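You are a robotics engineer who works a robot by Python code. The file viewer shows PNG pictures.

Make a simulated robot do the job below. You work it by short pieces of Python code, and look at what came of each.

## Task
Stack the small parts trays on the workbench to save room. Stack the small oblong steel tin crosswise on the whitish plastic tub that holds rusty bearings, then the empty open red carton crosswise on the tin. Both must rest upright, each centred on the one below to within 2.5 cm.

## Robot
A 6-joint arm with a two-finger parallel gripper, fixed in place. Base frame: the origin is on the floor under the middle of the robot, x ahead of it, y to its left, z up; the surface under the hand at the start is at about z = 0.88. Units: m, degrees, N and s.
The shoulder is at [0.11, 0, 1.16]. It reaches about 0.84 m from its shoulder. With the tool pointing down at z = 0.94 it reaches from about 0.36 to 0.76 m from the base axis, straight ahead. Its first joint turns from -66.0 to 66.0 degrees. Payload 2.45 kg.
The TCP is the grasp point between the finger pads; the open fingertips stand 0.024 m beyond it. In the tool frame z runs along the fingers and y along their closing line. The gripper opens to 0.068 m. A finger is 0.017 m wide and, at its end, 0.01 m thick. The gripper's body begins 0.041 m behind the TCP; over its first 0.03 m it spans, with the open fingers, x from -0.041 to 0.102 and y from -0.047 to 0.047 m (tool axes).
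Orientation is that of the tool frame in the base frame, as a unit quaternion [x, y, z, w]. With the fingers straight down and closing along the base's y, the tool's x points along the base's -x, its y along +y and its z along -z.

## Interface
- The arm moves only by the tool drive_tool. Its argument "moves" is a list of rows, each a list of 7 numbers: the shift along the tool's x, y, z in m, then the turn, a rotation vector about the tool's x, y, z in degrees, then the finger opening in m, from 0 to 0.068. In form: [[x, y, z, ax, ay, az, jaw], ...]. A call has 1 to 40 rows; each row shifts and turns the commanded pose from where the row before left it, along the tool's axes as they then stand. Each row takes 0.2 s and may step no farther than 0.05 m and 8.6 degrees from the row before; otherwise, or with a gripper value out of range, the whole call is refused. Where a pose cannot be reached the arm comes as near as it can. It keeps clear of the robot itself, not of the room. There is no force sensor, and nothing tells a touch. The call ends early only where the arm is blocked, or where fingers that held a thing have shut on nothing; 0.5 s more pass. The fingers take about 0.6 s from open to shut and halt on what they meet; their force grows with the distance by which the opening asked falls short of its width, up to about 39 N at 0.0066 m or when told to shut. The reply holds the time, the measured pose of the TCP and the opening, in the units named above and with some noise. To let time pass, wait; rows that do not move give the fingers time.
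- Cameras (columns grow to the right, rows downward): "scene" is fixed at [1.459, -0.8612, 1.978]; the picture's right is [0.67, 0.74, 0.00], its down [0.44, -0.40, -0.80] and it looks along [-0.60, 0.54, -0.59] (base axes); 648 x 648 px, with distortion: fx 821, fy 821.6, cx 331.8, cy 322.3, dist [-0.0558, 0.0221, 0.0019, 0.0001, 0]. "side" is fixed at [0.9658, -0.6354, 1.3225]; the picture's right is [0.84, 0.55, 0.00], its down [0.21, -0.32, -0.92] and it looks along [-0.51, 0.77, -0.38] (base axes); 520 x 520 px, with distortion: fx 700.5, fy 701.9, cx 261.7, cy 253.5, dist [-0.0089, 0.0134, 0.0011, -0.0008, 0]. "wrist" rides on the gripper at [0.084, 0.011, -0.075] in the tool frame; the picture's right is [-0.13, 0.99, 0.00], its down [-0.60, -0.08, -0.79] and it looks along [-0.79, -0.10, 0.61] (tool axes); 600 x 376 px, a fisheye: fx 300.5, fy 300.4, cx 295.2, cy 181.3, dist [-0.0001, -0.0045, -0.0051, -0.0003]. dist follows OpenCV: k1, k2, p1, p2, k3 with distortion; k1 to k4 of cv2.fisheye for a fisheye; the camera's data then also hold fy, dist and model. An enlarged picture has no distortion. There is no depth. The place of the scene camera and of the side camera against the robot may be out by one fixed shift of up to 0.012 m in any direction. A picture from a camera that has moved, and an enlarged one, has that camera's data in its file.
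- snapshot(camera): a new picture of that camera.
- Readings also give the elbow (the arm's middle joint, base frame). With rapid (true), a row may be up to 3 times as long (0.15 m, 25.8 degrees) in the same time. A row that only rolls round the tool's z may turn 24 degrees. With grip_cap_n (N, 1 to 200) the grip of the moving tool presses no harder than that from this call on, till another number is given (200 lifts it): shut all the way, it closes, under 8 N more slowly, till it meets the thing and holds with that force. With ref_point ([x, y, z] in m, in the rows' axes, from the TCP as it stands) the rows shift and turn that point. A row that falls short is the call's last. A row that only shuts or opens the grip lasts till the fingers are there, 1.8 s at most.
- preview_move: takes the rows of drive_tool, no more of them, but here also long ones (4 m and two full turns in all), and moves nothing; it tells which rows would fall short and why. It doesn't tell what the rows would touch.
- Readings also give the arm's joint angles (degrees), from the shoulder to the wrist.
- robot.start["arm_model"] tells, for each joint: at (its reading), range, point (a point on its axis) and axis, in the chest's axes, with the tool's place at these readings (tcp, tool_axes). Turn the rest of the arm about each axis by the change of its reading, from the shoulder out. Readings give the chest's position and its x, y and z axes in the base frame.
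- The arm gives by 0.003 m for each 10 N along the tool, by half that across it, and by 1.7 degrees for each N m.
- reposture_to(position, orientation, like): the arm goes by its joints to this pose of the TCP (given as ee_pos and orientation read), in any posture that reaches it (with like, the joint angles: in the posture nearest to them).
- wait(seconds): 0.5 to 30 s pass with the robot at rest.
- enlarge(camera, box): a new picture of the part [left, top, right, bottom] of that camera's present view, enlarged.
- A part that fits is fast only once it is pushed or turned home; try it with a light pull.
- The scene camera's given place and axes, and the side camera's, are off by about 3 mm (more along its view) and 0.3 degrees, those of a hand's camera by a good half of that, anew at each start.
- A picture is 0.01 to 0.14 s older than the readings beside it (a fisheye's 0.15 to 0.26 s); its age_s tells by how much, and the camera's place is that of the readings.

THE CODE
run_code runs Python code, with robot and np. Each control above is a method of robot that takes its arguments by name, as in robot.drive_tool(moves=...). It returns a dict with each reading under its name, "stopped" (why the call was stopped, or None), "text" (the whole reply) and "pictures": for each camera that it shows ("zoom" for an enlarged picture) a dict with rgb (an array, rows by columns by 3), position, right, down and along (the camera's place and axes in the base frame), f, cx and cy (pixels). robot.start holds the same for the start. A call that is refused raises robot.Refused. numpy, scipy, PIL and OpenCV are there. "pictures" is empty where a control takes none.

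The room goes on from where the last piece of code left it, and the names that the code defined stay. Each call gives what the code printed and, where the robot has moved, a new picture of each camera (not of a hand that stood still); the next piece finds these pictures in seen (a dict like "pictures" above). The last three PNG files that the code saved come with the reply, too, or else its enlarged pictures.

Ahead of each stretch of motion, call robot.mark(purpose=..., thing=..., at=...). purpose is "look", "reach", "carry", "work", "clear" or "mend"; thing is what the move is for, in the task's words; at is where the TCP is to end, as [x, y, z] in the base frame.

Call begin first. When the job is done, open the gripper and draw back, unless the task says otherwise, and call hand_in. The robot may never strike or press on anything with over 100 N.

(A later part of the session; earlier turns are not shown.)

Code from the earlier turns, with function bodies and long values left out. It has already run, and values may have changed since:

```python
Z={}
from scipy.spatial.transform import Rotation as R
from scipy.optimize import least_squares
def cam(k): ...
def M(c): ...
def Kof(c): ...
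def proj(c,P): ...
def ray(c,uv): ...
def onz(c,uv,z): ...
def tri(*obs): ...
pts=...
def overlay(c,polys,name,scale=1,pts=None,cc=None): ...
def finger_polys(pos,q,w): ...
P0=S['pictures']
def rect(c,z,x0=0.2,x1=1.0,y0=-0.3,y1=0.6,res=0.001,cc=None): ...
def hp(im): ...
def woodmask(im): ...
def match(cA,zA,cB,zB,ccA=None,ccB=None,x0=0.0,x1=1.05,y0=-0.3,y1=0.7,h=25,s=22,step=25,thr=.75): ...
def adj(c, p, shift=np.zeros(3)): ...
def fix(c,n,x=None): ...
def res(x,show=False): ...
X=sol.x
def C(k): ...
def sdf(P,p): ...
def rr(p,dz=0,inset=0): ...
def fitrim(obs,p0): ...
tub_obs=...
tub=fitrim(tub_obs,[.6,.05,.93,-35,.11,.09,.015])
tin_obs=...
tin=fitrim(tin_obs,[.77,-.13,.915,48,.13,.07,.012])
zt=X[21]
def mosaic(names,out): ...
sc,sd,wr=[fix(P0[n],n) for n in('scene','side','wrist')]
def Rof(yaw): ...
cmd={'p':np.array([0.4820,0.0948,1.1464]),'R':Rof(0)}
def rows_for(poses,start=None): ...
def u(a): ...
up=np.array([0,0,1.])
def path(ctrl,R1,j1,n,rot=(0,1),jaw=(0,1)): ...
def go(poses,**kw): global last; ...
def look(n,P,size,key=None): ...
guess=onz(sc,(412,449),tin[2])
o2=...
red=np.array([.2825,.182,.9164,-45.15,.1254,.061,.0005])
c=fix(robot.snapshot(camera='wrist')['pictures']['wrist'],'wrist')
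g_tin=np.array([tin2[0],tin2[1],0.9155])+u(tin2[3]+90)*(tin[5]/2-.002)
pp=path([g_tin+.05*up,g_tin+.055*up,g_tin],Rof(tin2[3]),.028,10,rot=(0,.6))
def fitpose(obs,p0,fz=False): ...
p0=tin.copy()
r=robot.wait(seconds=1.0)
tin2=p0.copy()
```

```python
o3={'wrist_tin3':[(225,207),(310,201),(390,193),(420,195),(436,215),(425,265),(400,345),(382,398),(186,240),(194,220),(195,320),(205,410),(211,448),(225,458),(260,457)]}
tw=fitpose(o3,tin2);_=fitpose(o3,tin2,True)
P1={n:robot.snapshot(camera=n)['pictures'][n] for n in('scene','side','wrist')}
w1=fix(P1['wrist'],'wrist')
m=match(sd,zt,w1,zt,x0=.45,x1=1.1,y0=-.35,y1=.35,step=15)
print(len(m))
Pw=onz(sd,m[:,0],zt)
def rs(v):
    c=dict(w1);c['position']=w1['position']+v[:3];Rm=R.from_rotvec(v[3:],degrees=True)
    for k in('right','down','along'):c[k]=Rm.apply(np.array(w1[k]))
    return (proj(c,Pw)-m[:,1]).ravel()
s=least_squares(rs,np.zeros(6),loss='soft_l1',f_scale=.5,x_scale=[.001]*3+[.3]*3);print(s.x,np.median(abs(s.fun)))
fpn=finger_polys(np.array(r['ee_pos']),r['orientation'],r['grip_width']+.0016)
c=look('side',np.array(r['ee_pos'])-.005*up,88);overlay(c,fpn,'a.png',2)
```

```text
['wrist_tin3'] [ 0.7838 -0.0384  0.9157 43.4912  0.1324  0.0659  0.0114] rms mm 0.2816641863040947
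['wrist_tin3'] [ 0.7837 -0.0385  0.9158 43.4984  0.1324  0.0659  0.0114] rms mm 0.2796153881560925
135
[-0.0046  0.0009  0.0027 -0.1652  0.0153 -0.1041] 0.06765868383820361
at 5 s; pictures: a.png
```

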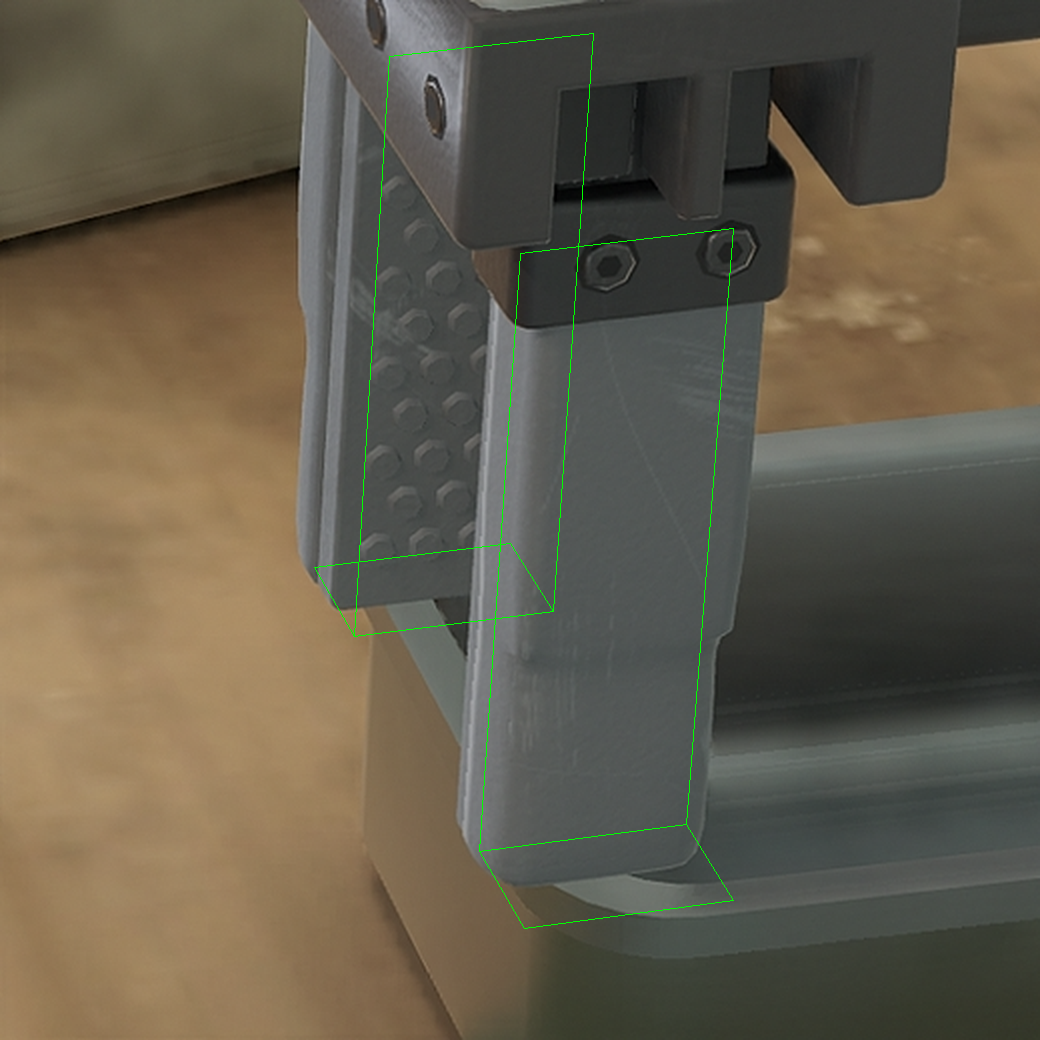

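```python
Z['side_f2']=Z['side_l']
ee1=np.array([.7508,-.1097,.9600]);R1=R.from_quat(r['orientation']).as_matrix()
c=look('scene',ee1-.005*up,108,'scene_f2');overlay(c,fpn,'a.png',2)
m_sd=m; m_sc=match(sc,zt,w1,zt,x0=.45,x1=1.1,y0=-.35,y1=.35,step=20);print(len(m_sc))
f2=[('side_f2',(1,1),(168.5,305.3)),('side_f2',(1,-1),(228.3,411.5))]
def res2(x,show=False):
    r=list(res(x[:26],show));zt=x[21]
    w=adj(fix(P1['wrist'],'wrist',x),np.r_[0,0,0,x[29:32]],x[26:29])
    for n,mm in(('side',m_sd),('scene',m_sc)):
        e=(onz(fix(P0[n],n,x),mm[:,0],zt)-onz(w,mm[:,1],zt))[:,:2]
        if show:print(n,np.abs(e).mean(0))
        r+=list(e.ravel()/.001)
    for k,(sx,sy),uv in f2:
        c=fix(cam(k),'side',x);P=ee1+x[26:29]+R1@[sx*x[23],sy*(x[22]-.0399)/2,x[24]]
        e=(proj(c,P)[0]-uv)/c['f']*np.linalg.norm(P-c['position'])
        if show:print(k,e)
        r+=list(e/.0004)
    r+=list(x[26:29]/.0006)+list(x[29:32]/np.radians(.12))
    return np.array(r)
sol=least_squares(res2,np.r_[X,np.zeros(6)],loss='soft_l1',f_scale=2,x_scale=.001)
print(sol.x);res2(sol.x,True);X_old=X.copy();X=sol.x[:26];zt=X[21]
sc,sd,wr=[fix(P0[n],n) for n in('scene','side','wrist')]
tub=fitrim(tub_obs,tub);tin=fitrim(tin_obs,tin)
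p0=tin.copy();p0[[0,1,3]]=tin2[[0,1,3]]
tin2=fitpose({k:o2[k] for k in list(o2)[:2]},p0);tw=fitpose(o3,p0,True)
rc=np.array([tri((C('side_red'),a),(C('scene_red'),b))[0] for a,b in pts]);print(rc,rc[:4].mean(0))
for i in range(4):
    d=rc[(i+1)%4]-rc[i];print(np.linalg.norm(d),np.degrees(np.arctan2(d[1],d[0])))
```

```text
84
[ 0.0004  0.     -0.007   0.0013 -0.0064  0.0007  0.     -0.0002  0.0026
 -0.0025 -0.0013 -0.002  -0.0024  0.0018  0.0013  0.0032 -0.0017  0.0009
  0.0061 -0.      0.0064  0.88    0.0702  0.0081  0.0241  0.0348 -0.001
  0.0001 -0.0004 -0.0007 -0.0007 -0.0003]
scene side [0.0001 0.0001]
scene wrist [0.0002 0.0001]
side wrist [0.0001 0.0001]
side_f [0.0005 0.    ]
side_f [0.0002 0.    ]
side_f [0.0001 0.0002]
scene_f [ 0.0002 -0.0001]
scene_f [ 0.0001 -0.    ]
scene_f [-0.0002  0.0001]
wrist_fl [-0. -0.]
wrist_fl [-0.0002 -0.0002]
wrist_fr [-0.0008  0.0001]
wrist_fr [-0.0006 -0.0001]
red [ 0.0001 -0.0003]
red [-0.0003  0.    ]
red [0.0001 0.0002]
red [-0.0001  0.    ]
red [-0.0014 -0.0001]
red [-0.0005 -0.0005]
side [0.0003 0.0002]
scene [0.0003 0.0003]
side_f2 [-0.0007 -0.0005]
side_f2 [-0.0002 -0.0002]
[  0.6121   0.0449   0.9294 -32.8073   0.1072   0.0904   0.0177] rms 0.00048657830337088445
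[ 0.7752 -0.1359  0.9141 45.3054  0.1334  0.0664  0.0115] rms 0.00033595321120047204
['side_tin2', 'scene_tin2'] [ 0.7833 -0.0375  0.9141 43.4466  0.1334  0.0664  0.0115] rms mm 0.42245758952406437
['wrist_tin3'] [ 0.7835 -0.0379  0.9159 43.5438  0.1334  0.0664  0.0115] rms mm 0.28002393296251227
[[0.2143 0.2059 0.9145]
 [0.2577 0.2493 0.9148]
 [0.3468 0.1595 0.9151]
 [0.3036 0.1163 0.9148]
 [0.3045 0.1152 0.8796]
 [0.3473 0.1594 0.8792]] [0.2806 0.1827 0.9148]
0.061448461173237316 44.989289094406246
0.12649772084141153 -45.23786174801351
0.0610966749588186 -134.94031890727203
0.1265718943162181 134.92152310671725
at 5 s; pictures: a.png
```

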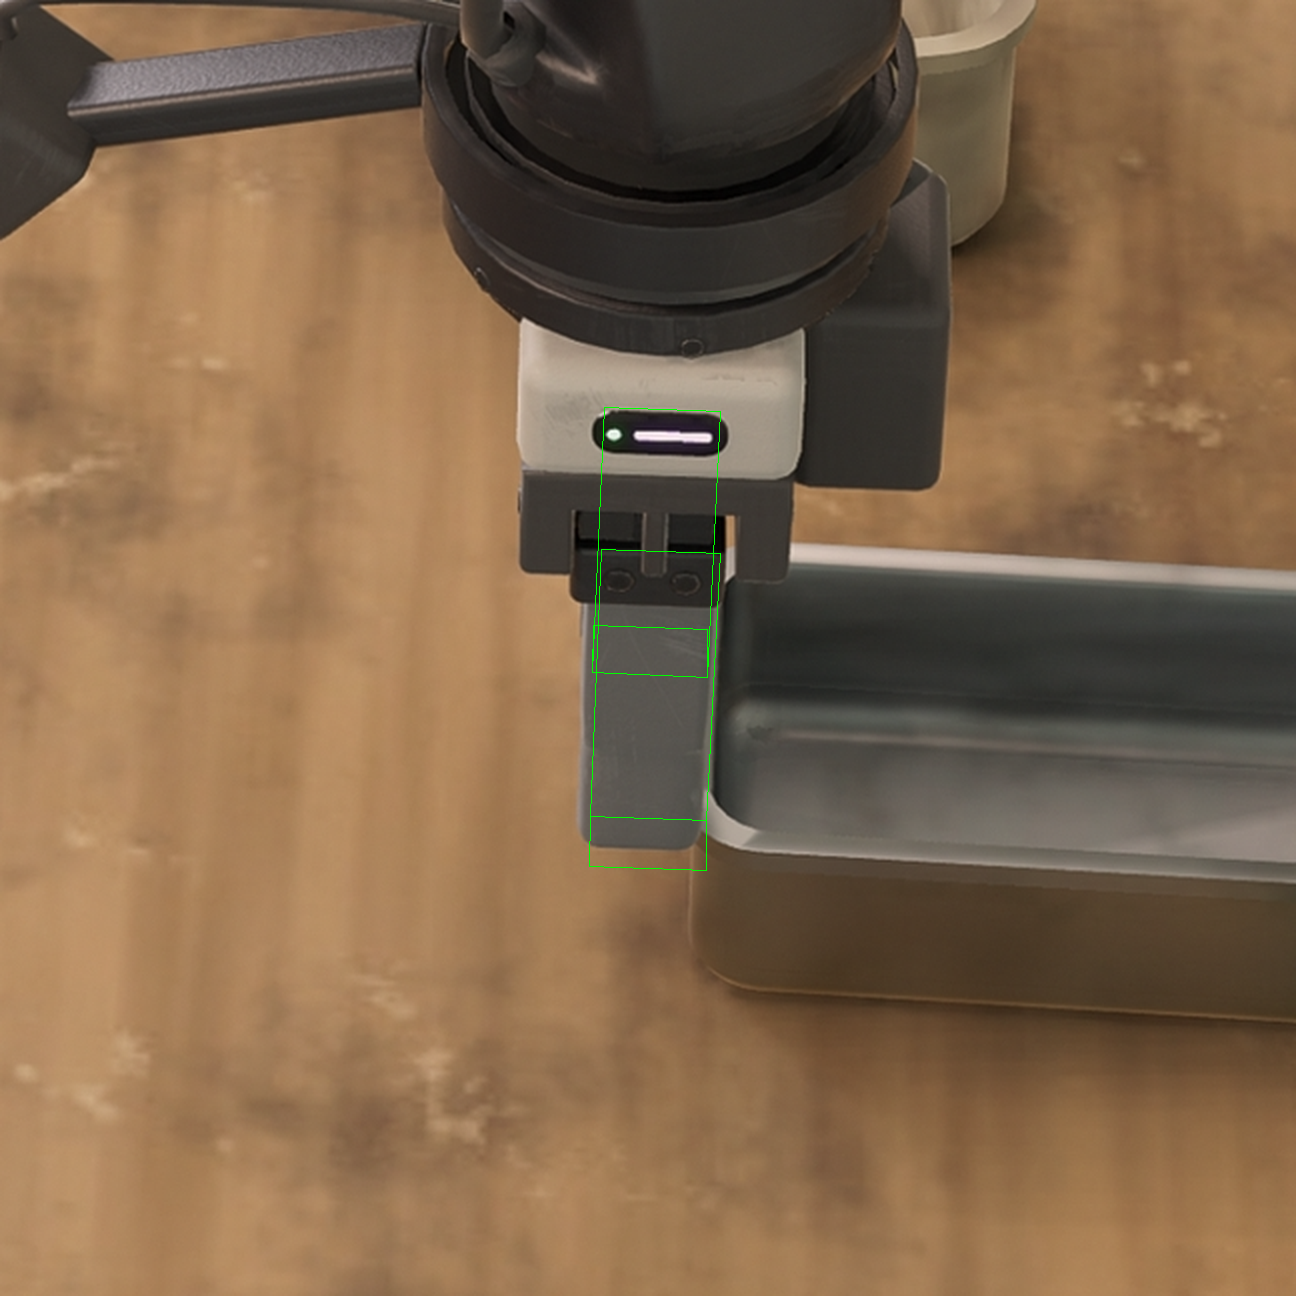

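```python
tin2[[0,1,3]]=[.7835,-.0377,43.5]
red=np.array([.2806,.1827,.9148,-45.1,.1265,.0613,.0005])
g_tin=np.array([tin2[0],tin2[1],0.9140])+u(tin2[3]+90)*(tin[5]/2-.002);print(g_tin)
pp=path([g_tin+.05*up,g_tin+.055*up,g_tin],Rof(tin2[3]),.028,10,rot=(0,.6))
t=robot.preview_move(moves=rows_for(pp))['text'];print(t)
if t.startswith('every row'):
    robot.mark(purpose='reach',thing='small oblong steel tin',at=[float(v) for v in g_tin])
    go(pp)
    for n,s,f in[('side',190,'a.png'),('scene',110,'b.png'),('wrist',300,'c.png')]:
        c=look(n,[tin2[0],tin2[1],.91],s);overlay(c,[rr(tin2)],f,1)
```

```text
[ 0.762  -0.0151  0.914 ]
every row is in reach
rows 10 max step 0.020110561024302462 0.4264579785373051
t: 7.1
ee_pos: [0.7618, -0.0149, 0.9133]
orientation: [-0.371, 0.929, -0.002, -0.001]
grip_width: 0.0279
joint angles: [1.2, 82.6, 0.0, 26.1, -0.3, 71.3, -44.7]
elbow: [0.4273, -0.0066, 1.1762]
joints allow a turn about the tool's z of: [210.0, -120.0]
chest position: [0.1099, 0.0008, 1.1599]
chest axes: [[1.0, 0.0, 0.0], [0.0, 1.0, 0.0], [0.0, 0.0, 1.0]]
cmd [ 0.762  -0.0151  0.914 ] rot err [-0.2552  0.0215  0.039 ]
at 7 s; pictures: scene, wrist, side, a.png, b.png, c.png
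```

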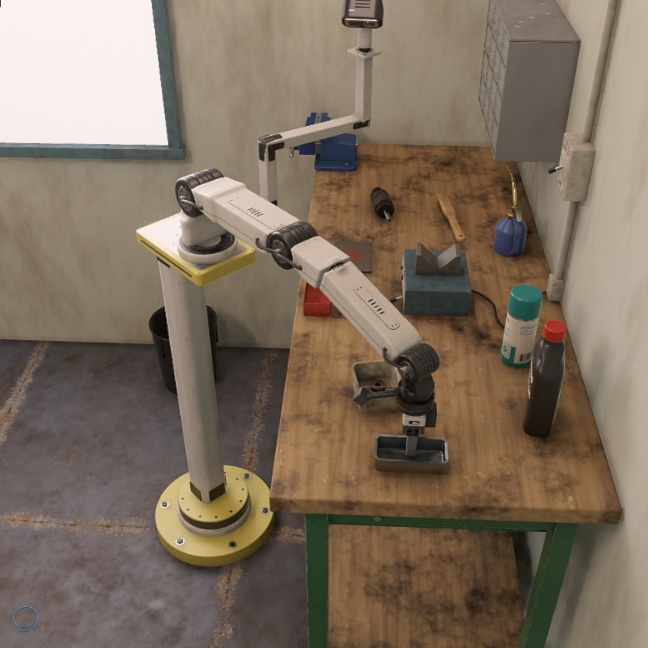

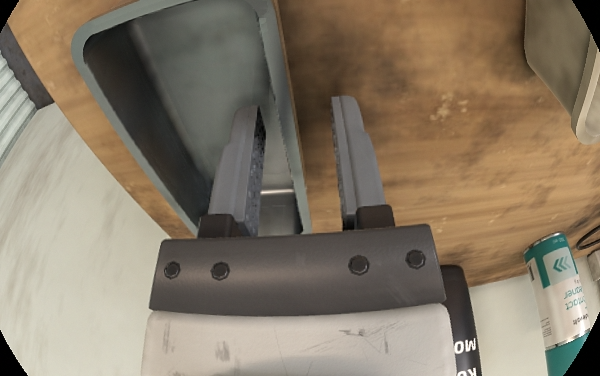

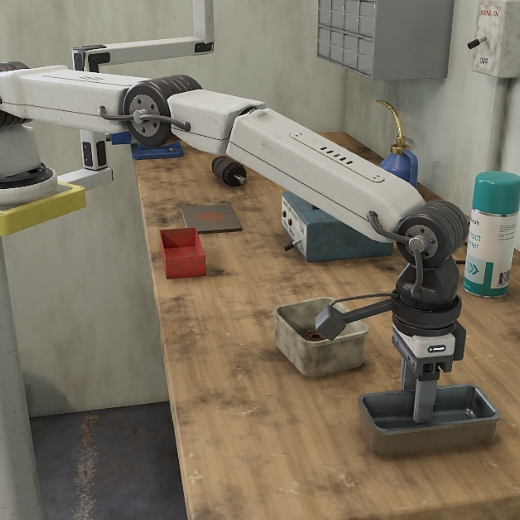

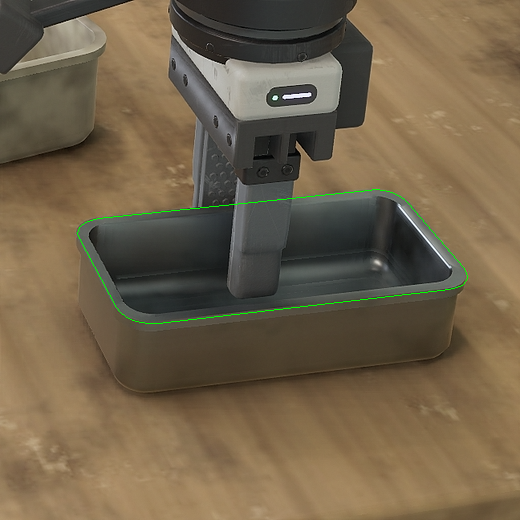

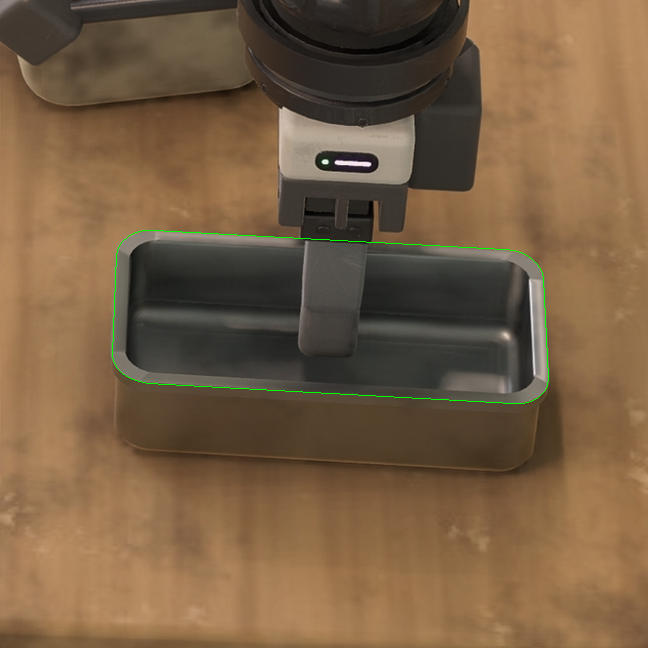

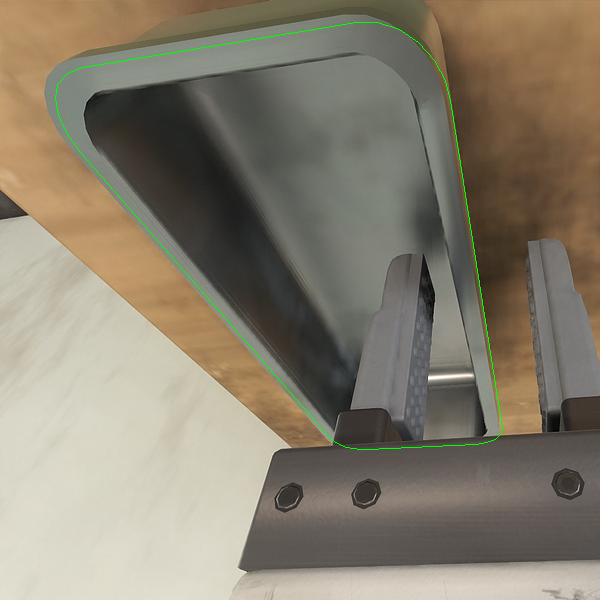

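```python
go([(cmd['p'],cmd['R'],0.0)])
for n,s,f in[('side',190,'a.png'),('wrist',300,'c.png')]:
    c=look(n,[tin2[0],tin2[1],.91],s);overlay(c,[rr(tin2)],f,1)
```

```text
rows 1 max step 0.0 0.0
t: 7.7
ee_pos: [0.7618, -0.0151, 0.9135]
orientation: [-0.371, 0.929, -0.002, 0.0]
grip_width: 0.0025
joint angles: [1.2, 82.6, 0.0, 26.0, -0.2, 71.4, -44.7]
elbow: [0.4273, -0.0066, 1.1762]
joints allow a turn about the tool's z of: [210.0, -120.0]
chest position: [0.1099, 0.0008, 1.1599]
chest axes: [[1.0, 0.0, 0.0], [0.0, 1.0, 0.0], [0.0, 0.0, 1.0]]
cmd [ 0.762  -0.0151  0.914 ] rot err [-0.2128 -0.0849  0.039 ]
at 8 s; pictures: scene, wrist, side, a.png, c.png
```

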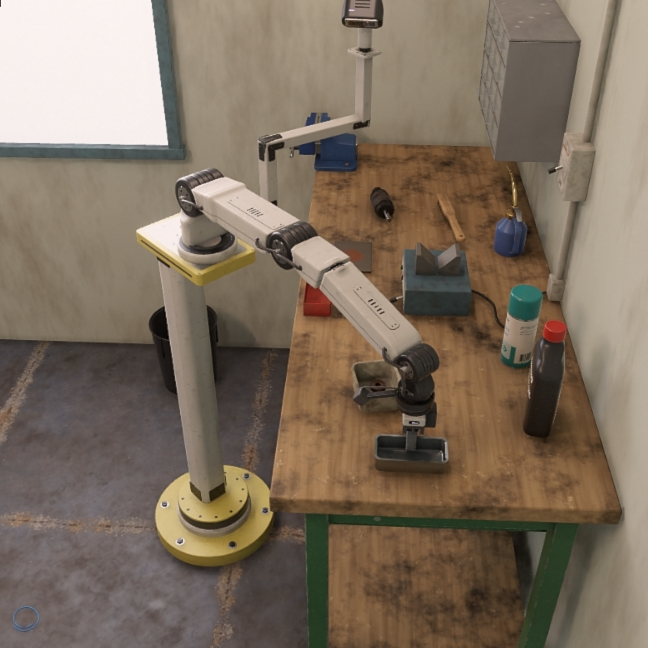

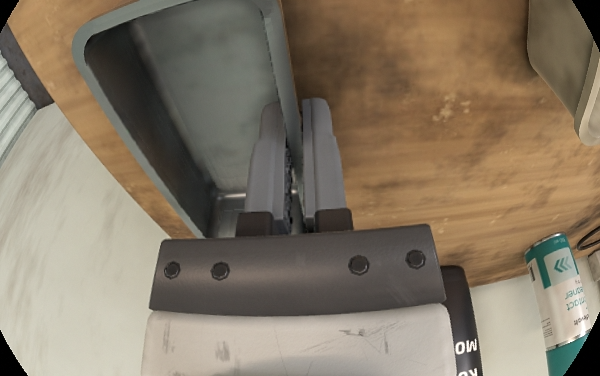

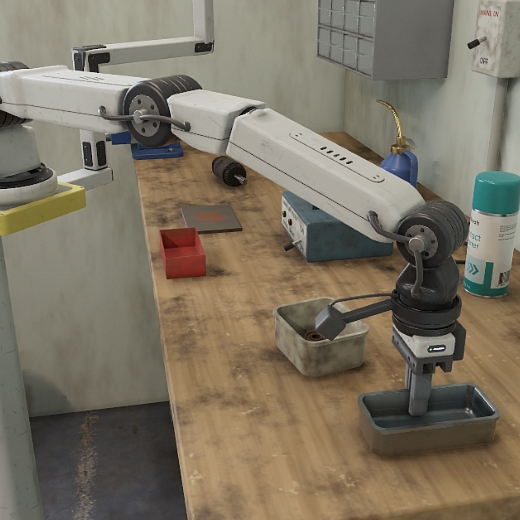

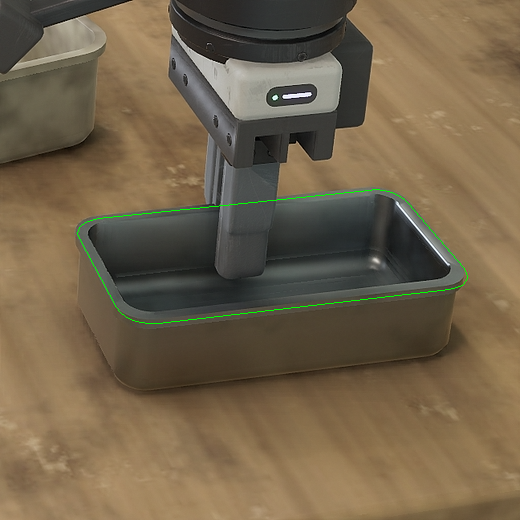

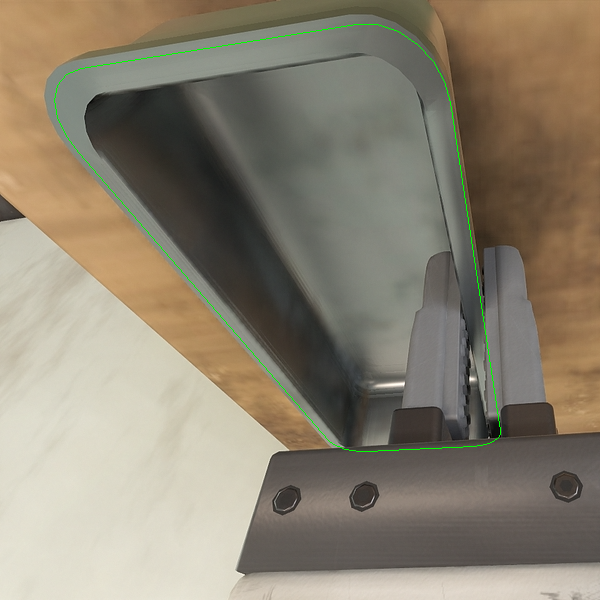

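```python
ee_g=np.array(last['ee_pos']);R_g=R.from_quat(last['orientation'])
tin_held=tin2.copy();tin_held[:2]+=u(tin2[3]+90)[:2]*.0007
rim_tool=R_g.inv().apply(rr(tin_held)-ee_g)
yaw_p=tub[3]+90
p_tin=np.array([tub[0],tub[1],g_tin[2]+tub[2]-zt])+u(yaw_p+90)*.0305;print(p_tin)
pp=path([g_tin+.11*up,p_tin+.075*up+[.02,-.008,0],p_tin+.022*up],Rof(yaw_p),0.0,14,rot=(.15,.85))
for p in pp: print(p[0])
t=robot.preview_move(moves=rows_for(pp))['text'];print(t)
if t.startswith('every row'):
    robot.mark(purpose='carry',thing='small oblong steel tin',at=[float(v) for v in p_tin])
    go(pp)
    rim=R.from_quat(last['orientation']).apply(rim_tool)+last['ee_pos']
    for n,s,f in[('side',160,'a.png'),('scene',108,'b.png'),('wrist',300,'c.png')]:
        c=look(n,[tub[0],tub[1],.945],s,n+'_h');overlay(c,[rr(tub),rim],f,2 if n!='wrist' else 1)
```

```text
[0.5865 0.0615 0.9635]
[ 0.762  -0.015   0.9177]
[ 0.7611 -0.0147  0.9281]
[ 0.7578 -0.0132  0.9438]
[ 0.7498 -0.0097  0.9623]
[ 0.7358 -0.0035  0.9807]
[0.7166 0.0049 0.9961]
[0.6938 0.0149 1.0071]
[0.6695 0.0256 1.0134]
[0.6456 0.036  1.0151]
[0.6239 0.0455 1.0125]
[0.606  0.0532 1.006 ]
[0.5939 0.0584 0.997 ]
[0.588  0.0609 0.9888]
[0.5865 0.0615 0.9855]
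every row is in reach
rows 14 max step 0.027232555148558824 2.0815674555641586
t: 10.8
ee_pos: [0.5853, 0.0614, 0.9857]
orientation: [-0.477, 0.879, -0.001, -0.002]
grip_width: 0.0025
joint angles: [-7.5, 38.8, 0.0, 97.1, -0.3, 44.2, -49.2]
elbow: [0.3279, 0.0286, 1.3888]
joints allow a turn about the tool's z of: [220.0, -120.0]
chest position: [0.1099, 0.0008, 1.1599]
chest axes: [[1.0, 0.0, 0.0], [0.0, 1.0, 0.0], [0.0, 0.0, 1.0]]
cmd [0.5865 0.0615 0.9855] rot err [-0.2103  0.1464 -0.2187]
at 11 s; pictures: scene, wrist, side, a.png, b.png, c.png
```

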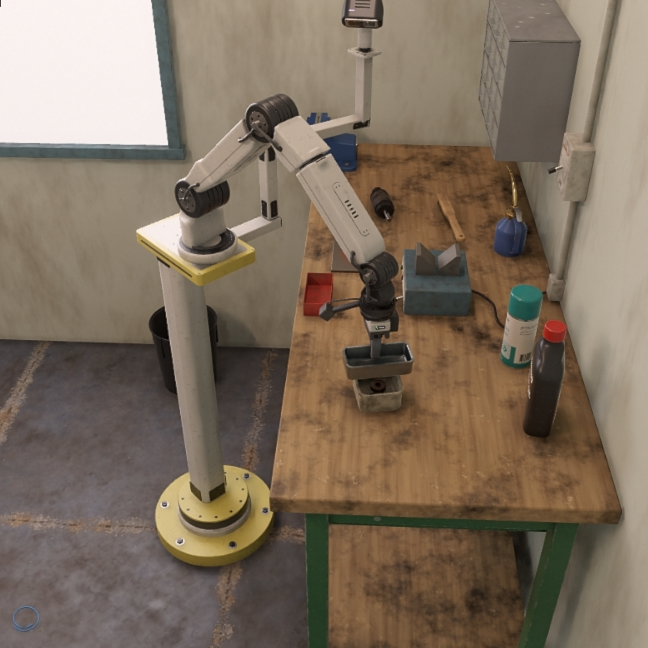

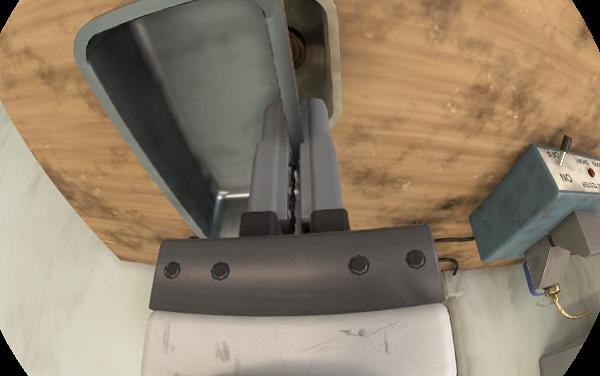

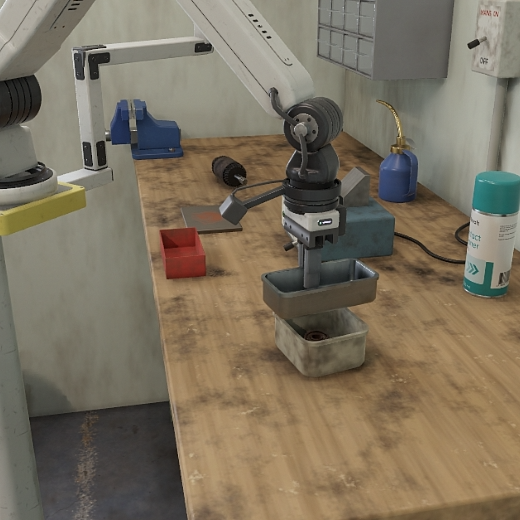

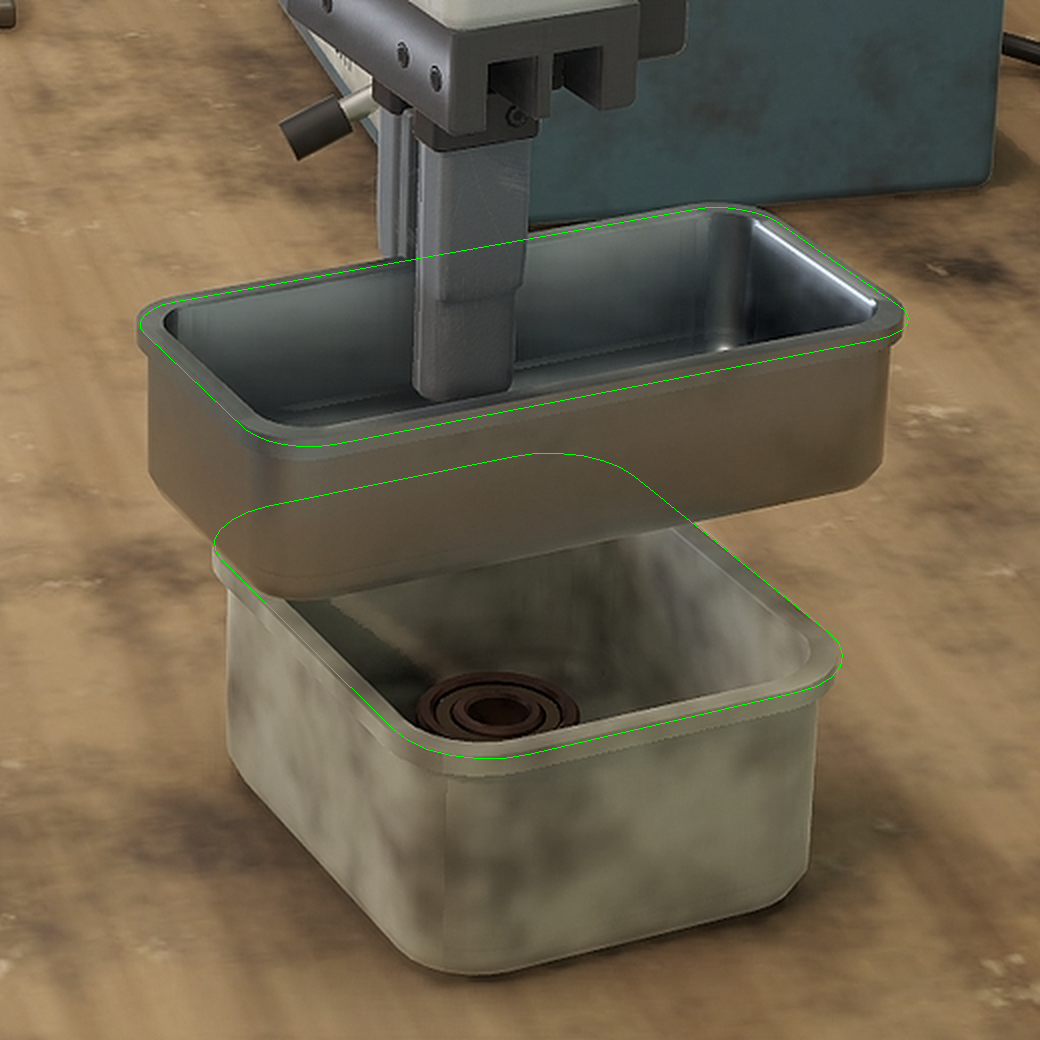

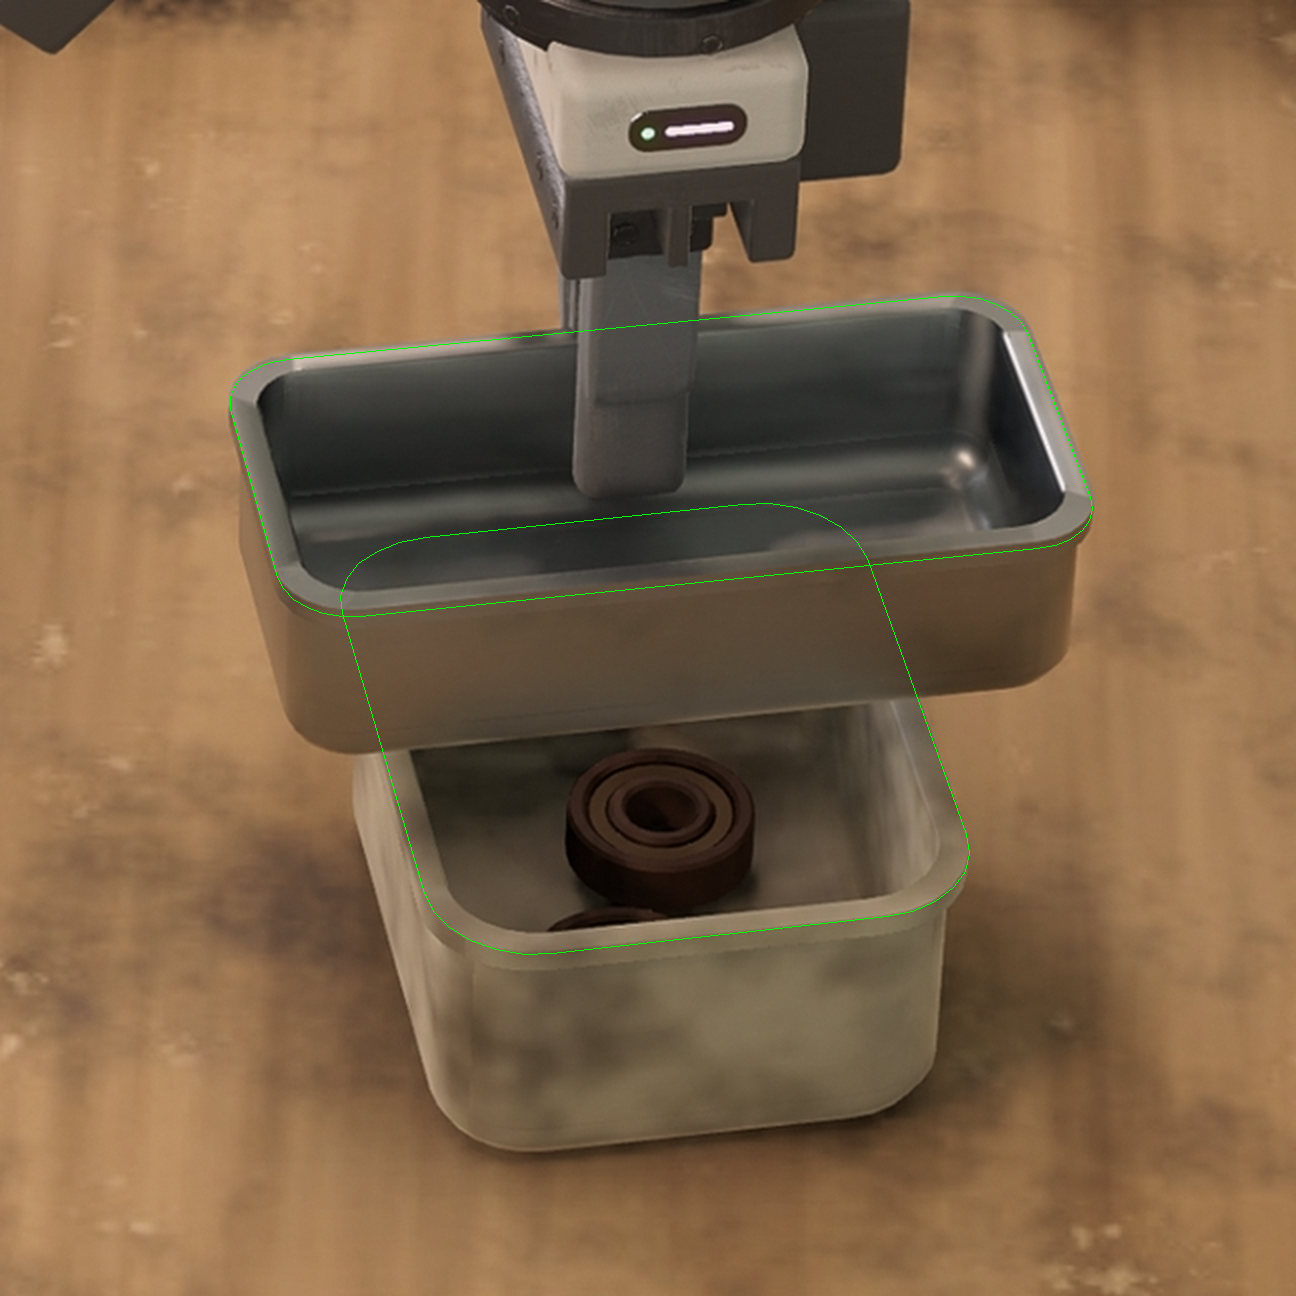

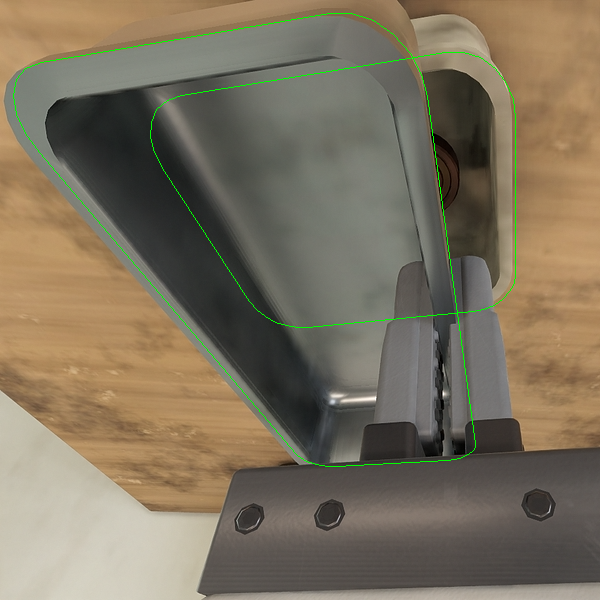

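```python
p_tin=np.array([.5875,.0612,.9625])
go(path([p_tin],cmd['R'],0.0,5))
tin3=tin.copy();tin3[:4]=[tub[0],tub[1],tub[2]+tin[2]-zt,yaw_p]
for n,s,f in[('side',160,'a.png'),('scene',108,'b.png')]:
    c=look(n,[tub[0],tub[1],.935],s,n+'_h');overlay(c,[rr(tin3)],f,2)
```

```text
rows 5 max step 0.006801215691510426 0.0
t: 12.3
ee_pos: [0.5873, 0.0623, 0.9636]
orientation: [-0.479, 0.878, -0.001, 0.0]
grip_width: 0.0025
joint angles: [-7.4, 41.7, 0.0, 96.6, -0.2, 41.7, -49.6]
elbow: [0.3405, 0.0304, 1.3781]
joints allow a turn about the tool's z of: [220.0, -120.0]
chest position: [0.1099, 0.0008, 1.1599]
chest axes: [[1.0, 0.0, 0.0], [0.0, 1.0, 0.0], [0.0, 0.0, 1.0]]
cmd [0.5875 0.0612 0.9625] rot err [-0.1006 -0.0548  0.0373]
at 12 s; pictures: scene, wrist, side, a.png, b.png
```

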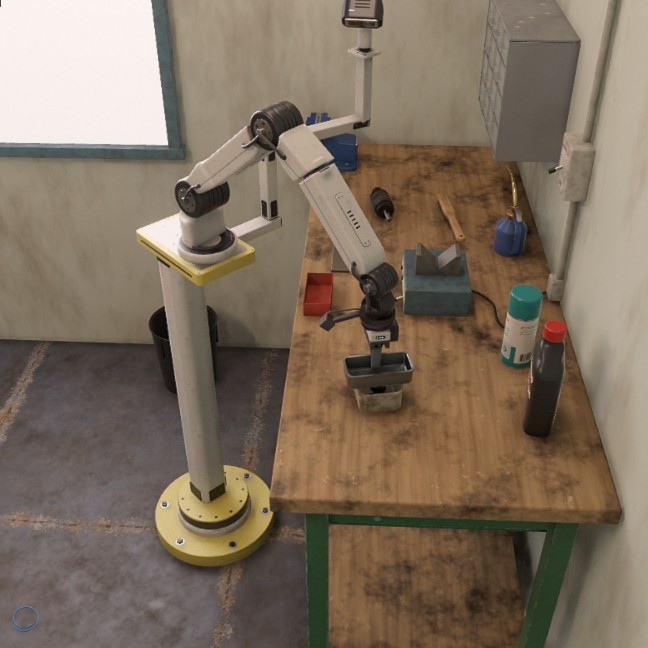

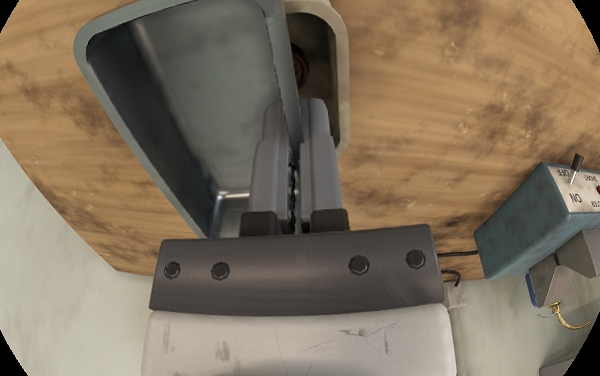

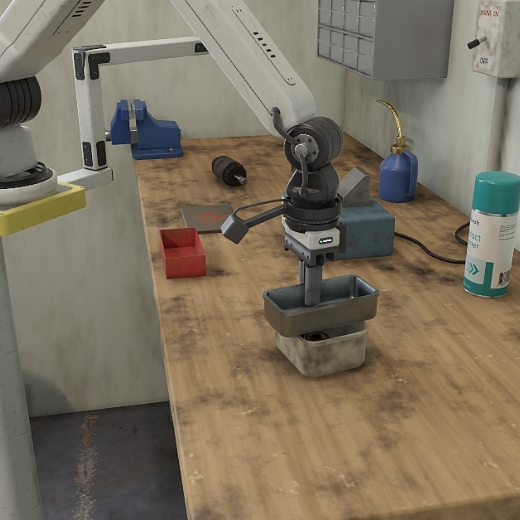

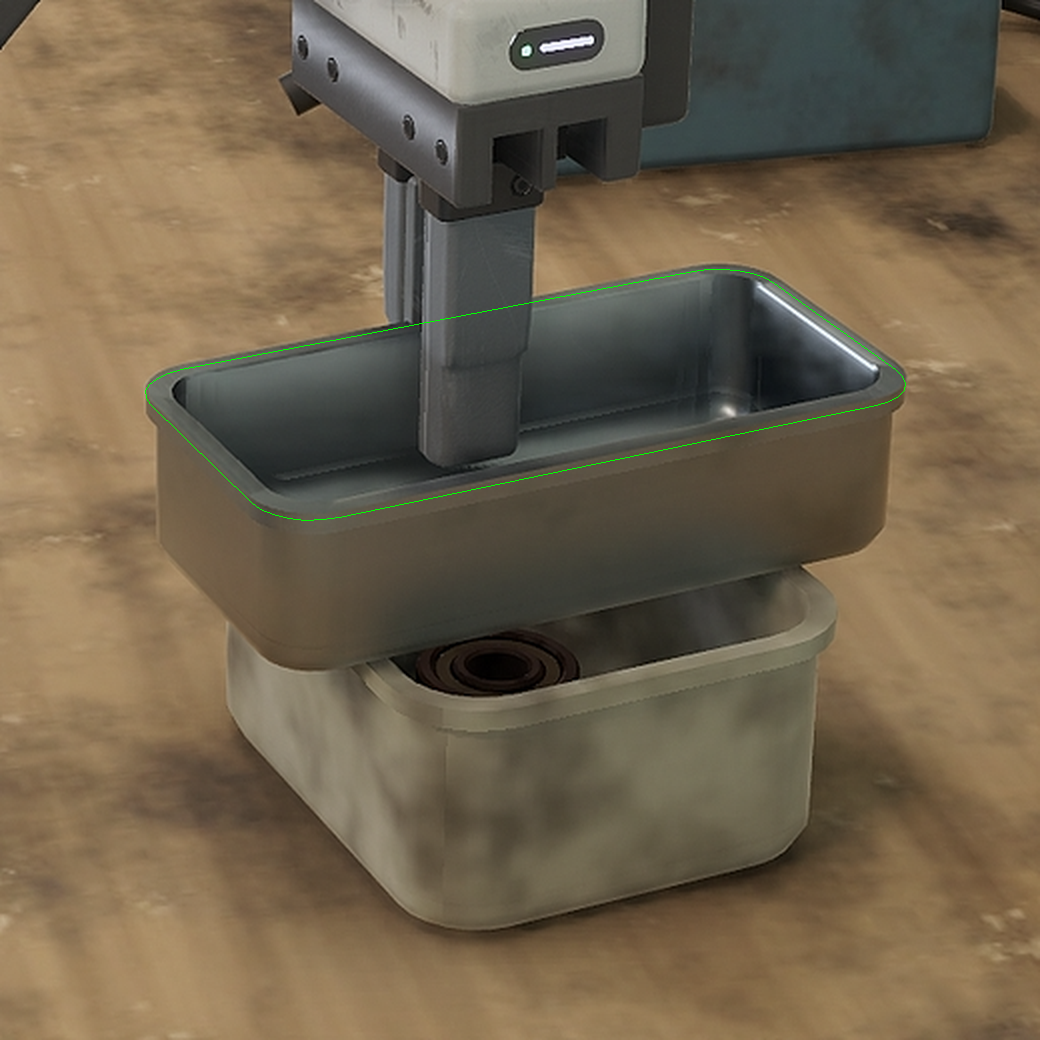

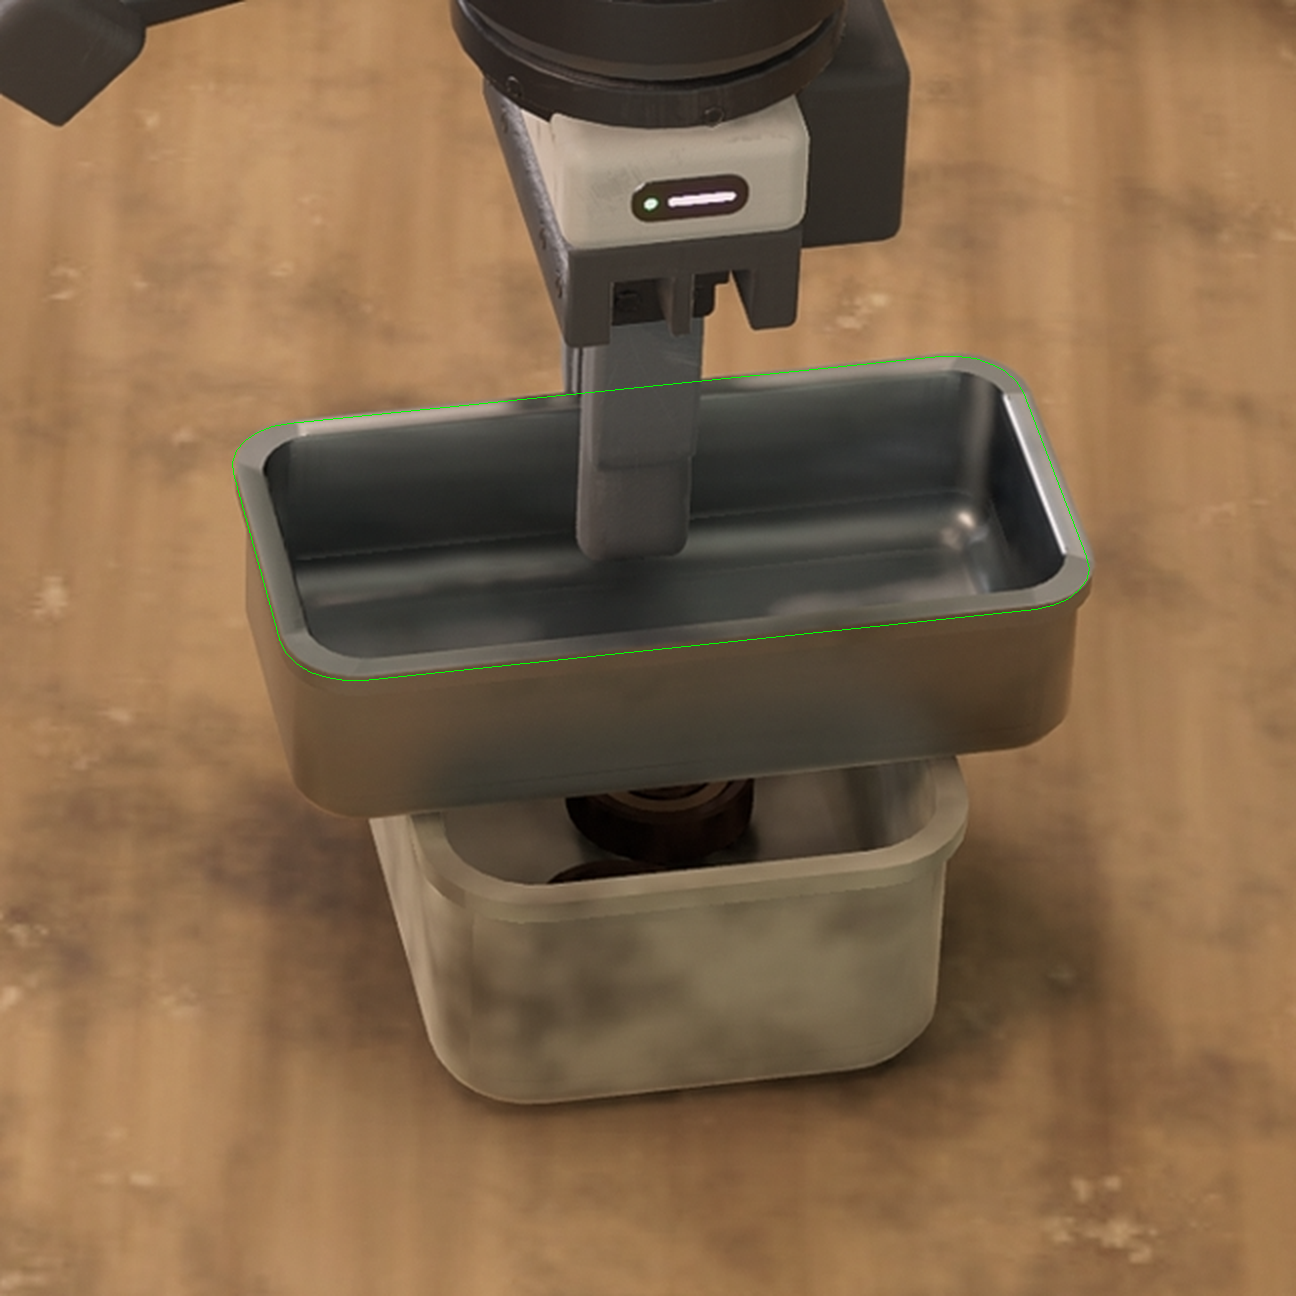

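```python
clr=p_tin+.048*up
robot.mark(purpose='clear',thing='small oblong steel tin',at=[float(v) for v in clr])
op=[(cmd['p'],cmd['R'],.026)];cmd['j']=.026
go(op+path([clr],cmd['R'],.026,4))
g_red=np.array([red[0],red[1],.9135]);pre=g_red+.043*up
pp=path([clr+[-.06,.025,.04],pre+[.03,-.012,.09],pre],Rof(red[3]+180),.068,16,rot=(0,1),jaw=(.1,.7))
t=robot.preview_move(moves=rows_for(pp))['text'];print(t)
if t.startswith('every row') and last['stopped'] is None:
    robot.mark(purpose='reach',thing='empty open red carton',at=[float(v) for v in g_red])
    go(pp)
    fpn=finger_polys(np.array(last['ee_pos']),last['orientation'],last['grip_width']+.002)
    for n,s,f in[('side',100,'a.png'),('scene',108,'b.png'),('wrist',260,'c.png')]:
        c=look(n,[red[0],red[1],.92],s,n+'_r');overlay(c,[rr(red)]+fpn,f,2)
```

```text
rows 5 max step 0.01650000000000007 0.0
t: 14.0
ee_pos: [0.5875, 0.061, 1.0102]
orientation: [-0.479, 0.878, 0.0, -0.001]
grip_width: 0.0265
joint angles: [-7.4, 36.1, 0.0, 96.6, -0.2, 47.4, -49.7]
elbow: [0.3157, 0.0297, 1.4006]
joints allow a turn about the tool's z of: [220.0, -120.0]
chest position: [0.1099, 0.0008, 1.1599]
chest axes: [[1.0, 0.0, 0.0], [0.0, 1.0, 0.0], [0.0, 0.0, 1.0]]
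cmd [0.5875 0.0612 1.0105] rot err [-0.0548  0.1006  0.0373]
every row is in reach
rows 16 max step 0.03352252848386339 7.247114323343038
t: 17.7
ee_pos: [0.2795, 0.1814, 0.9567]
orientation: [0.924, -0.383, 0.002, 0.0]
grip_width: 0.0664
joint angles: [-47.2, 17.6, 0.0, 145.8, -0.8, 16.5, -87.0]
elbow: [0.1946, 0.0887, 1.4517]
joints allow a turn about the tool's z of: [260.0, -80.0]
chest position: [0.1099, 0.0008, 1.1599]
chest axes: [[1.0, 0.0, 0.0], [0.0, 1.0, 0.0], [0.0, 0.0, 1.0]]
cmd [0.2806 0.1827 0.9565] rot err [-0.0879 -0.2116  0.0718]
at 18 s; pictures: scene, wrist, side, a.png, b.png, c.png
```

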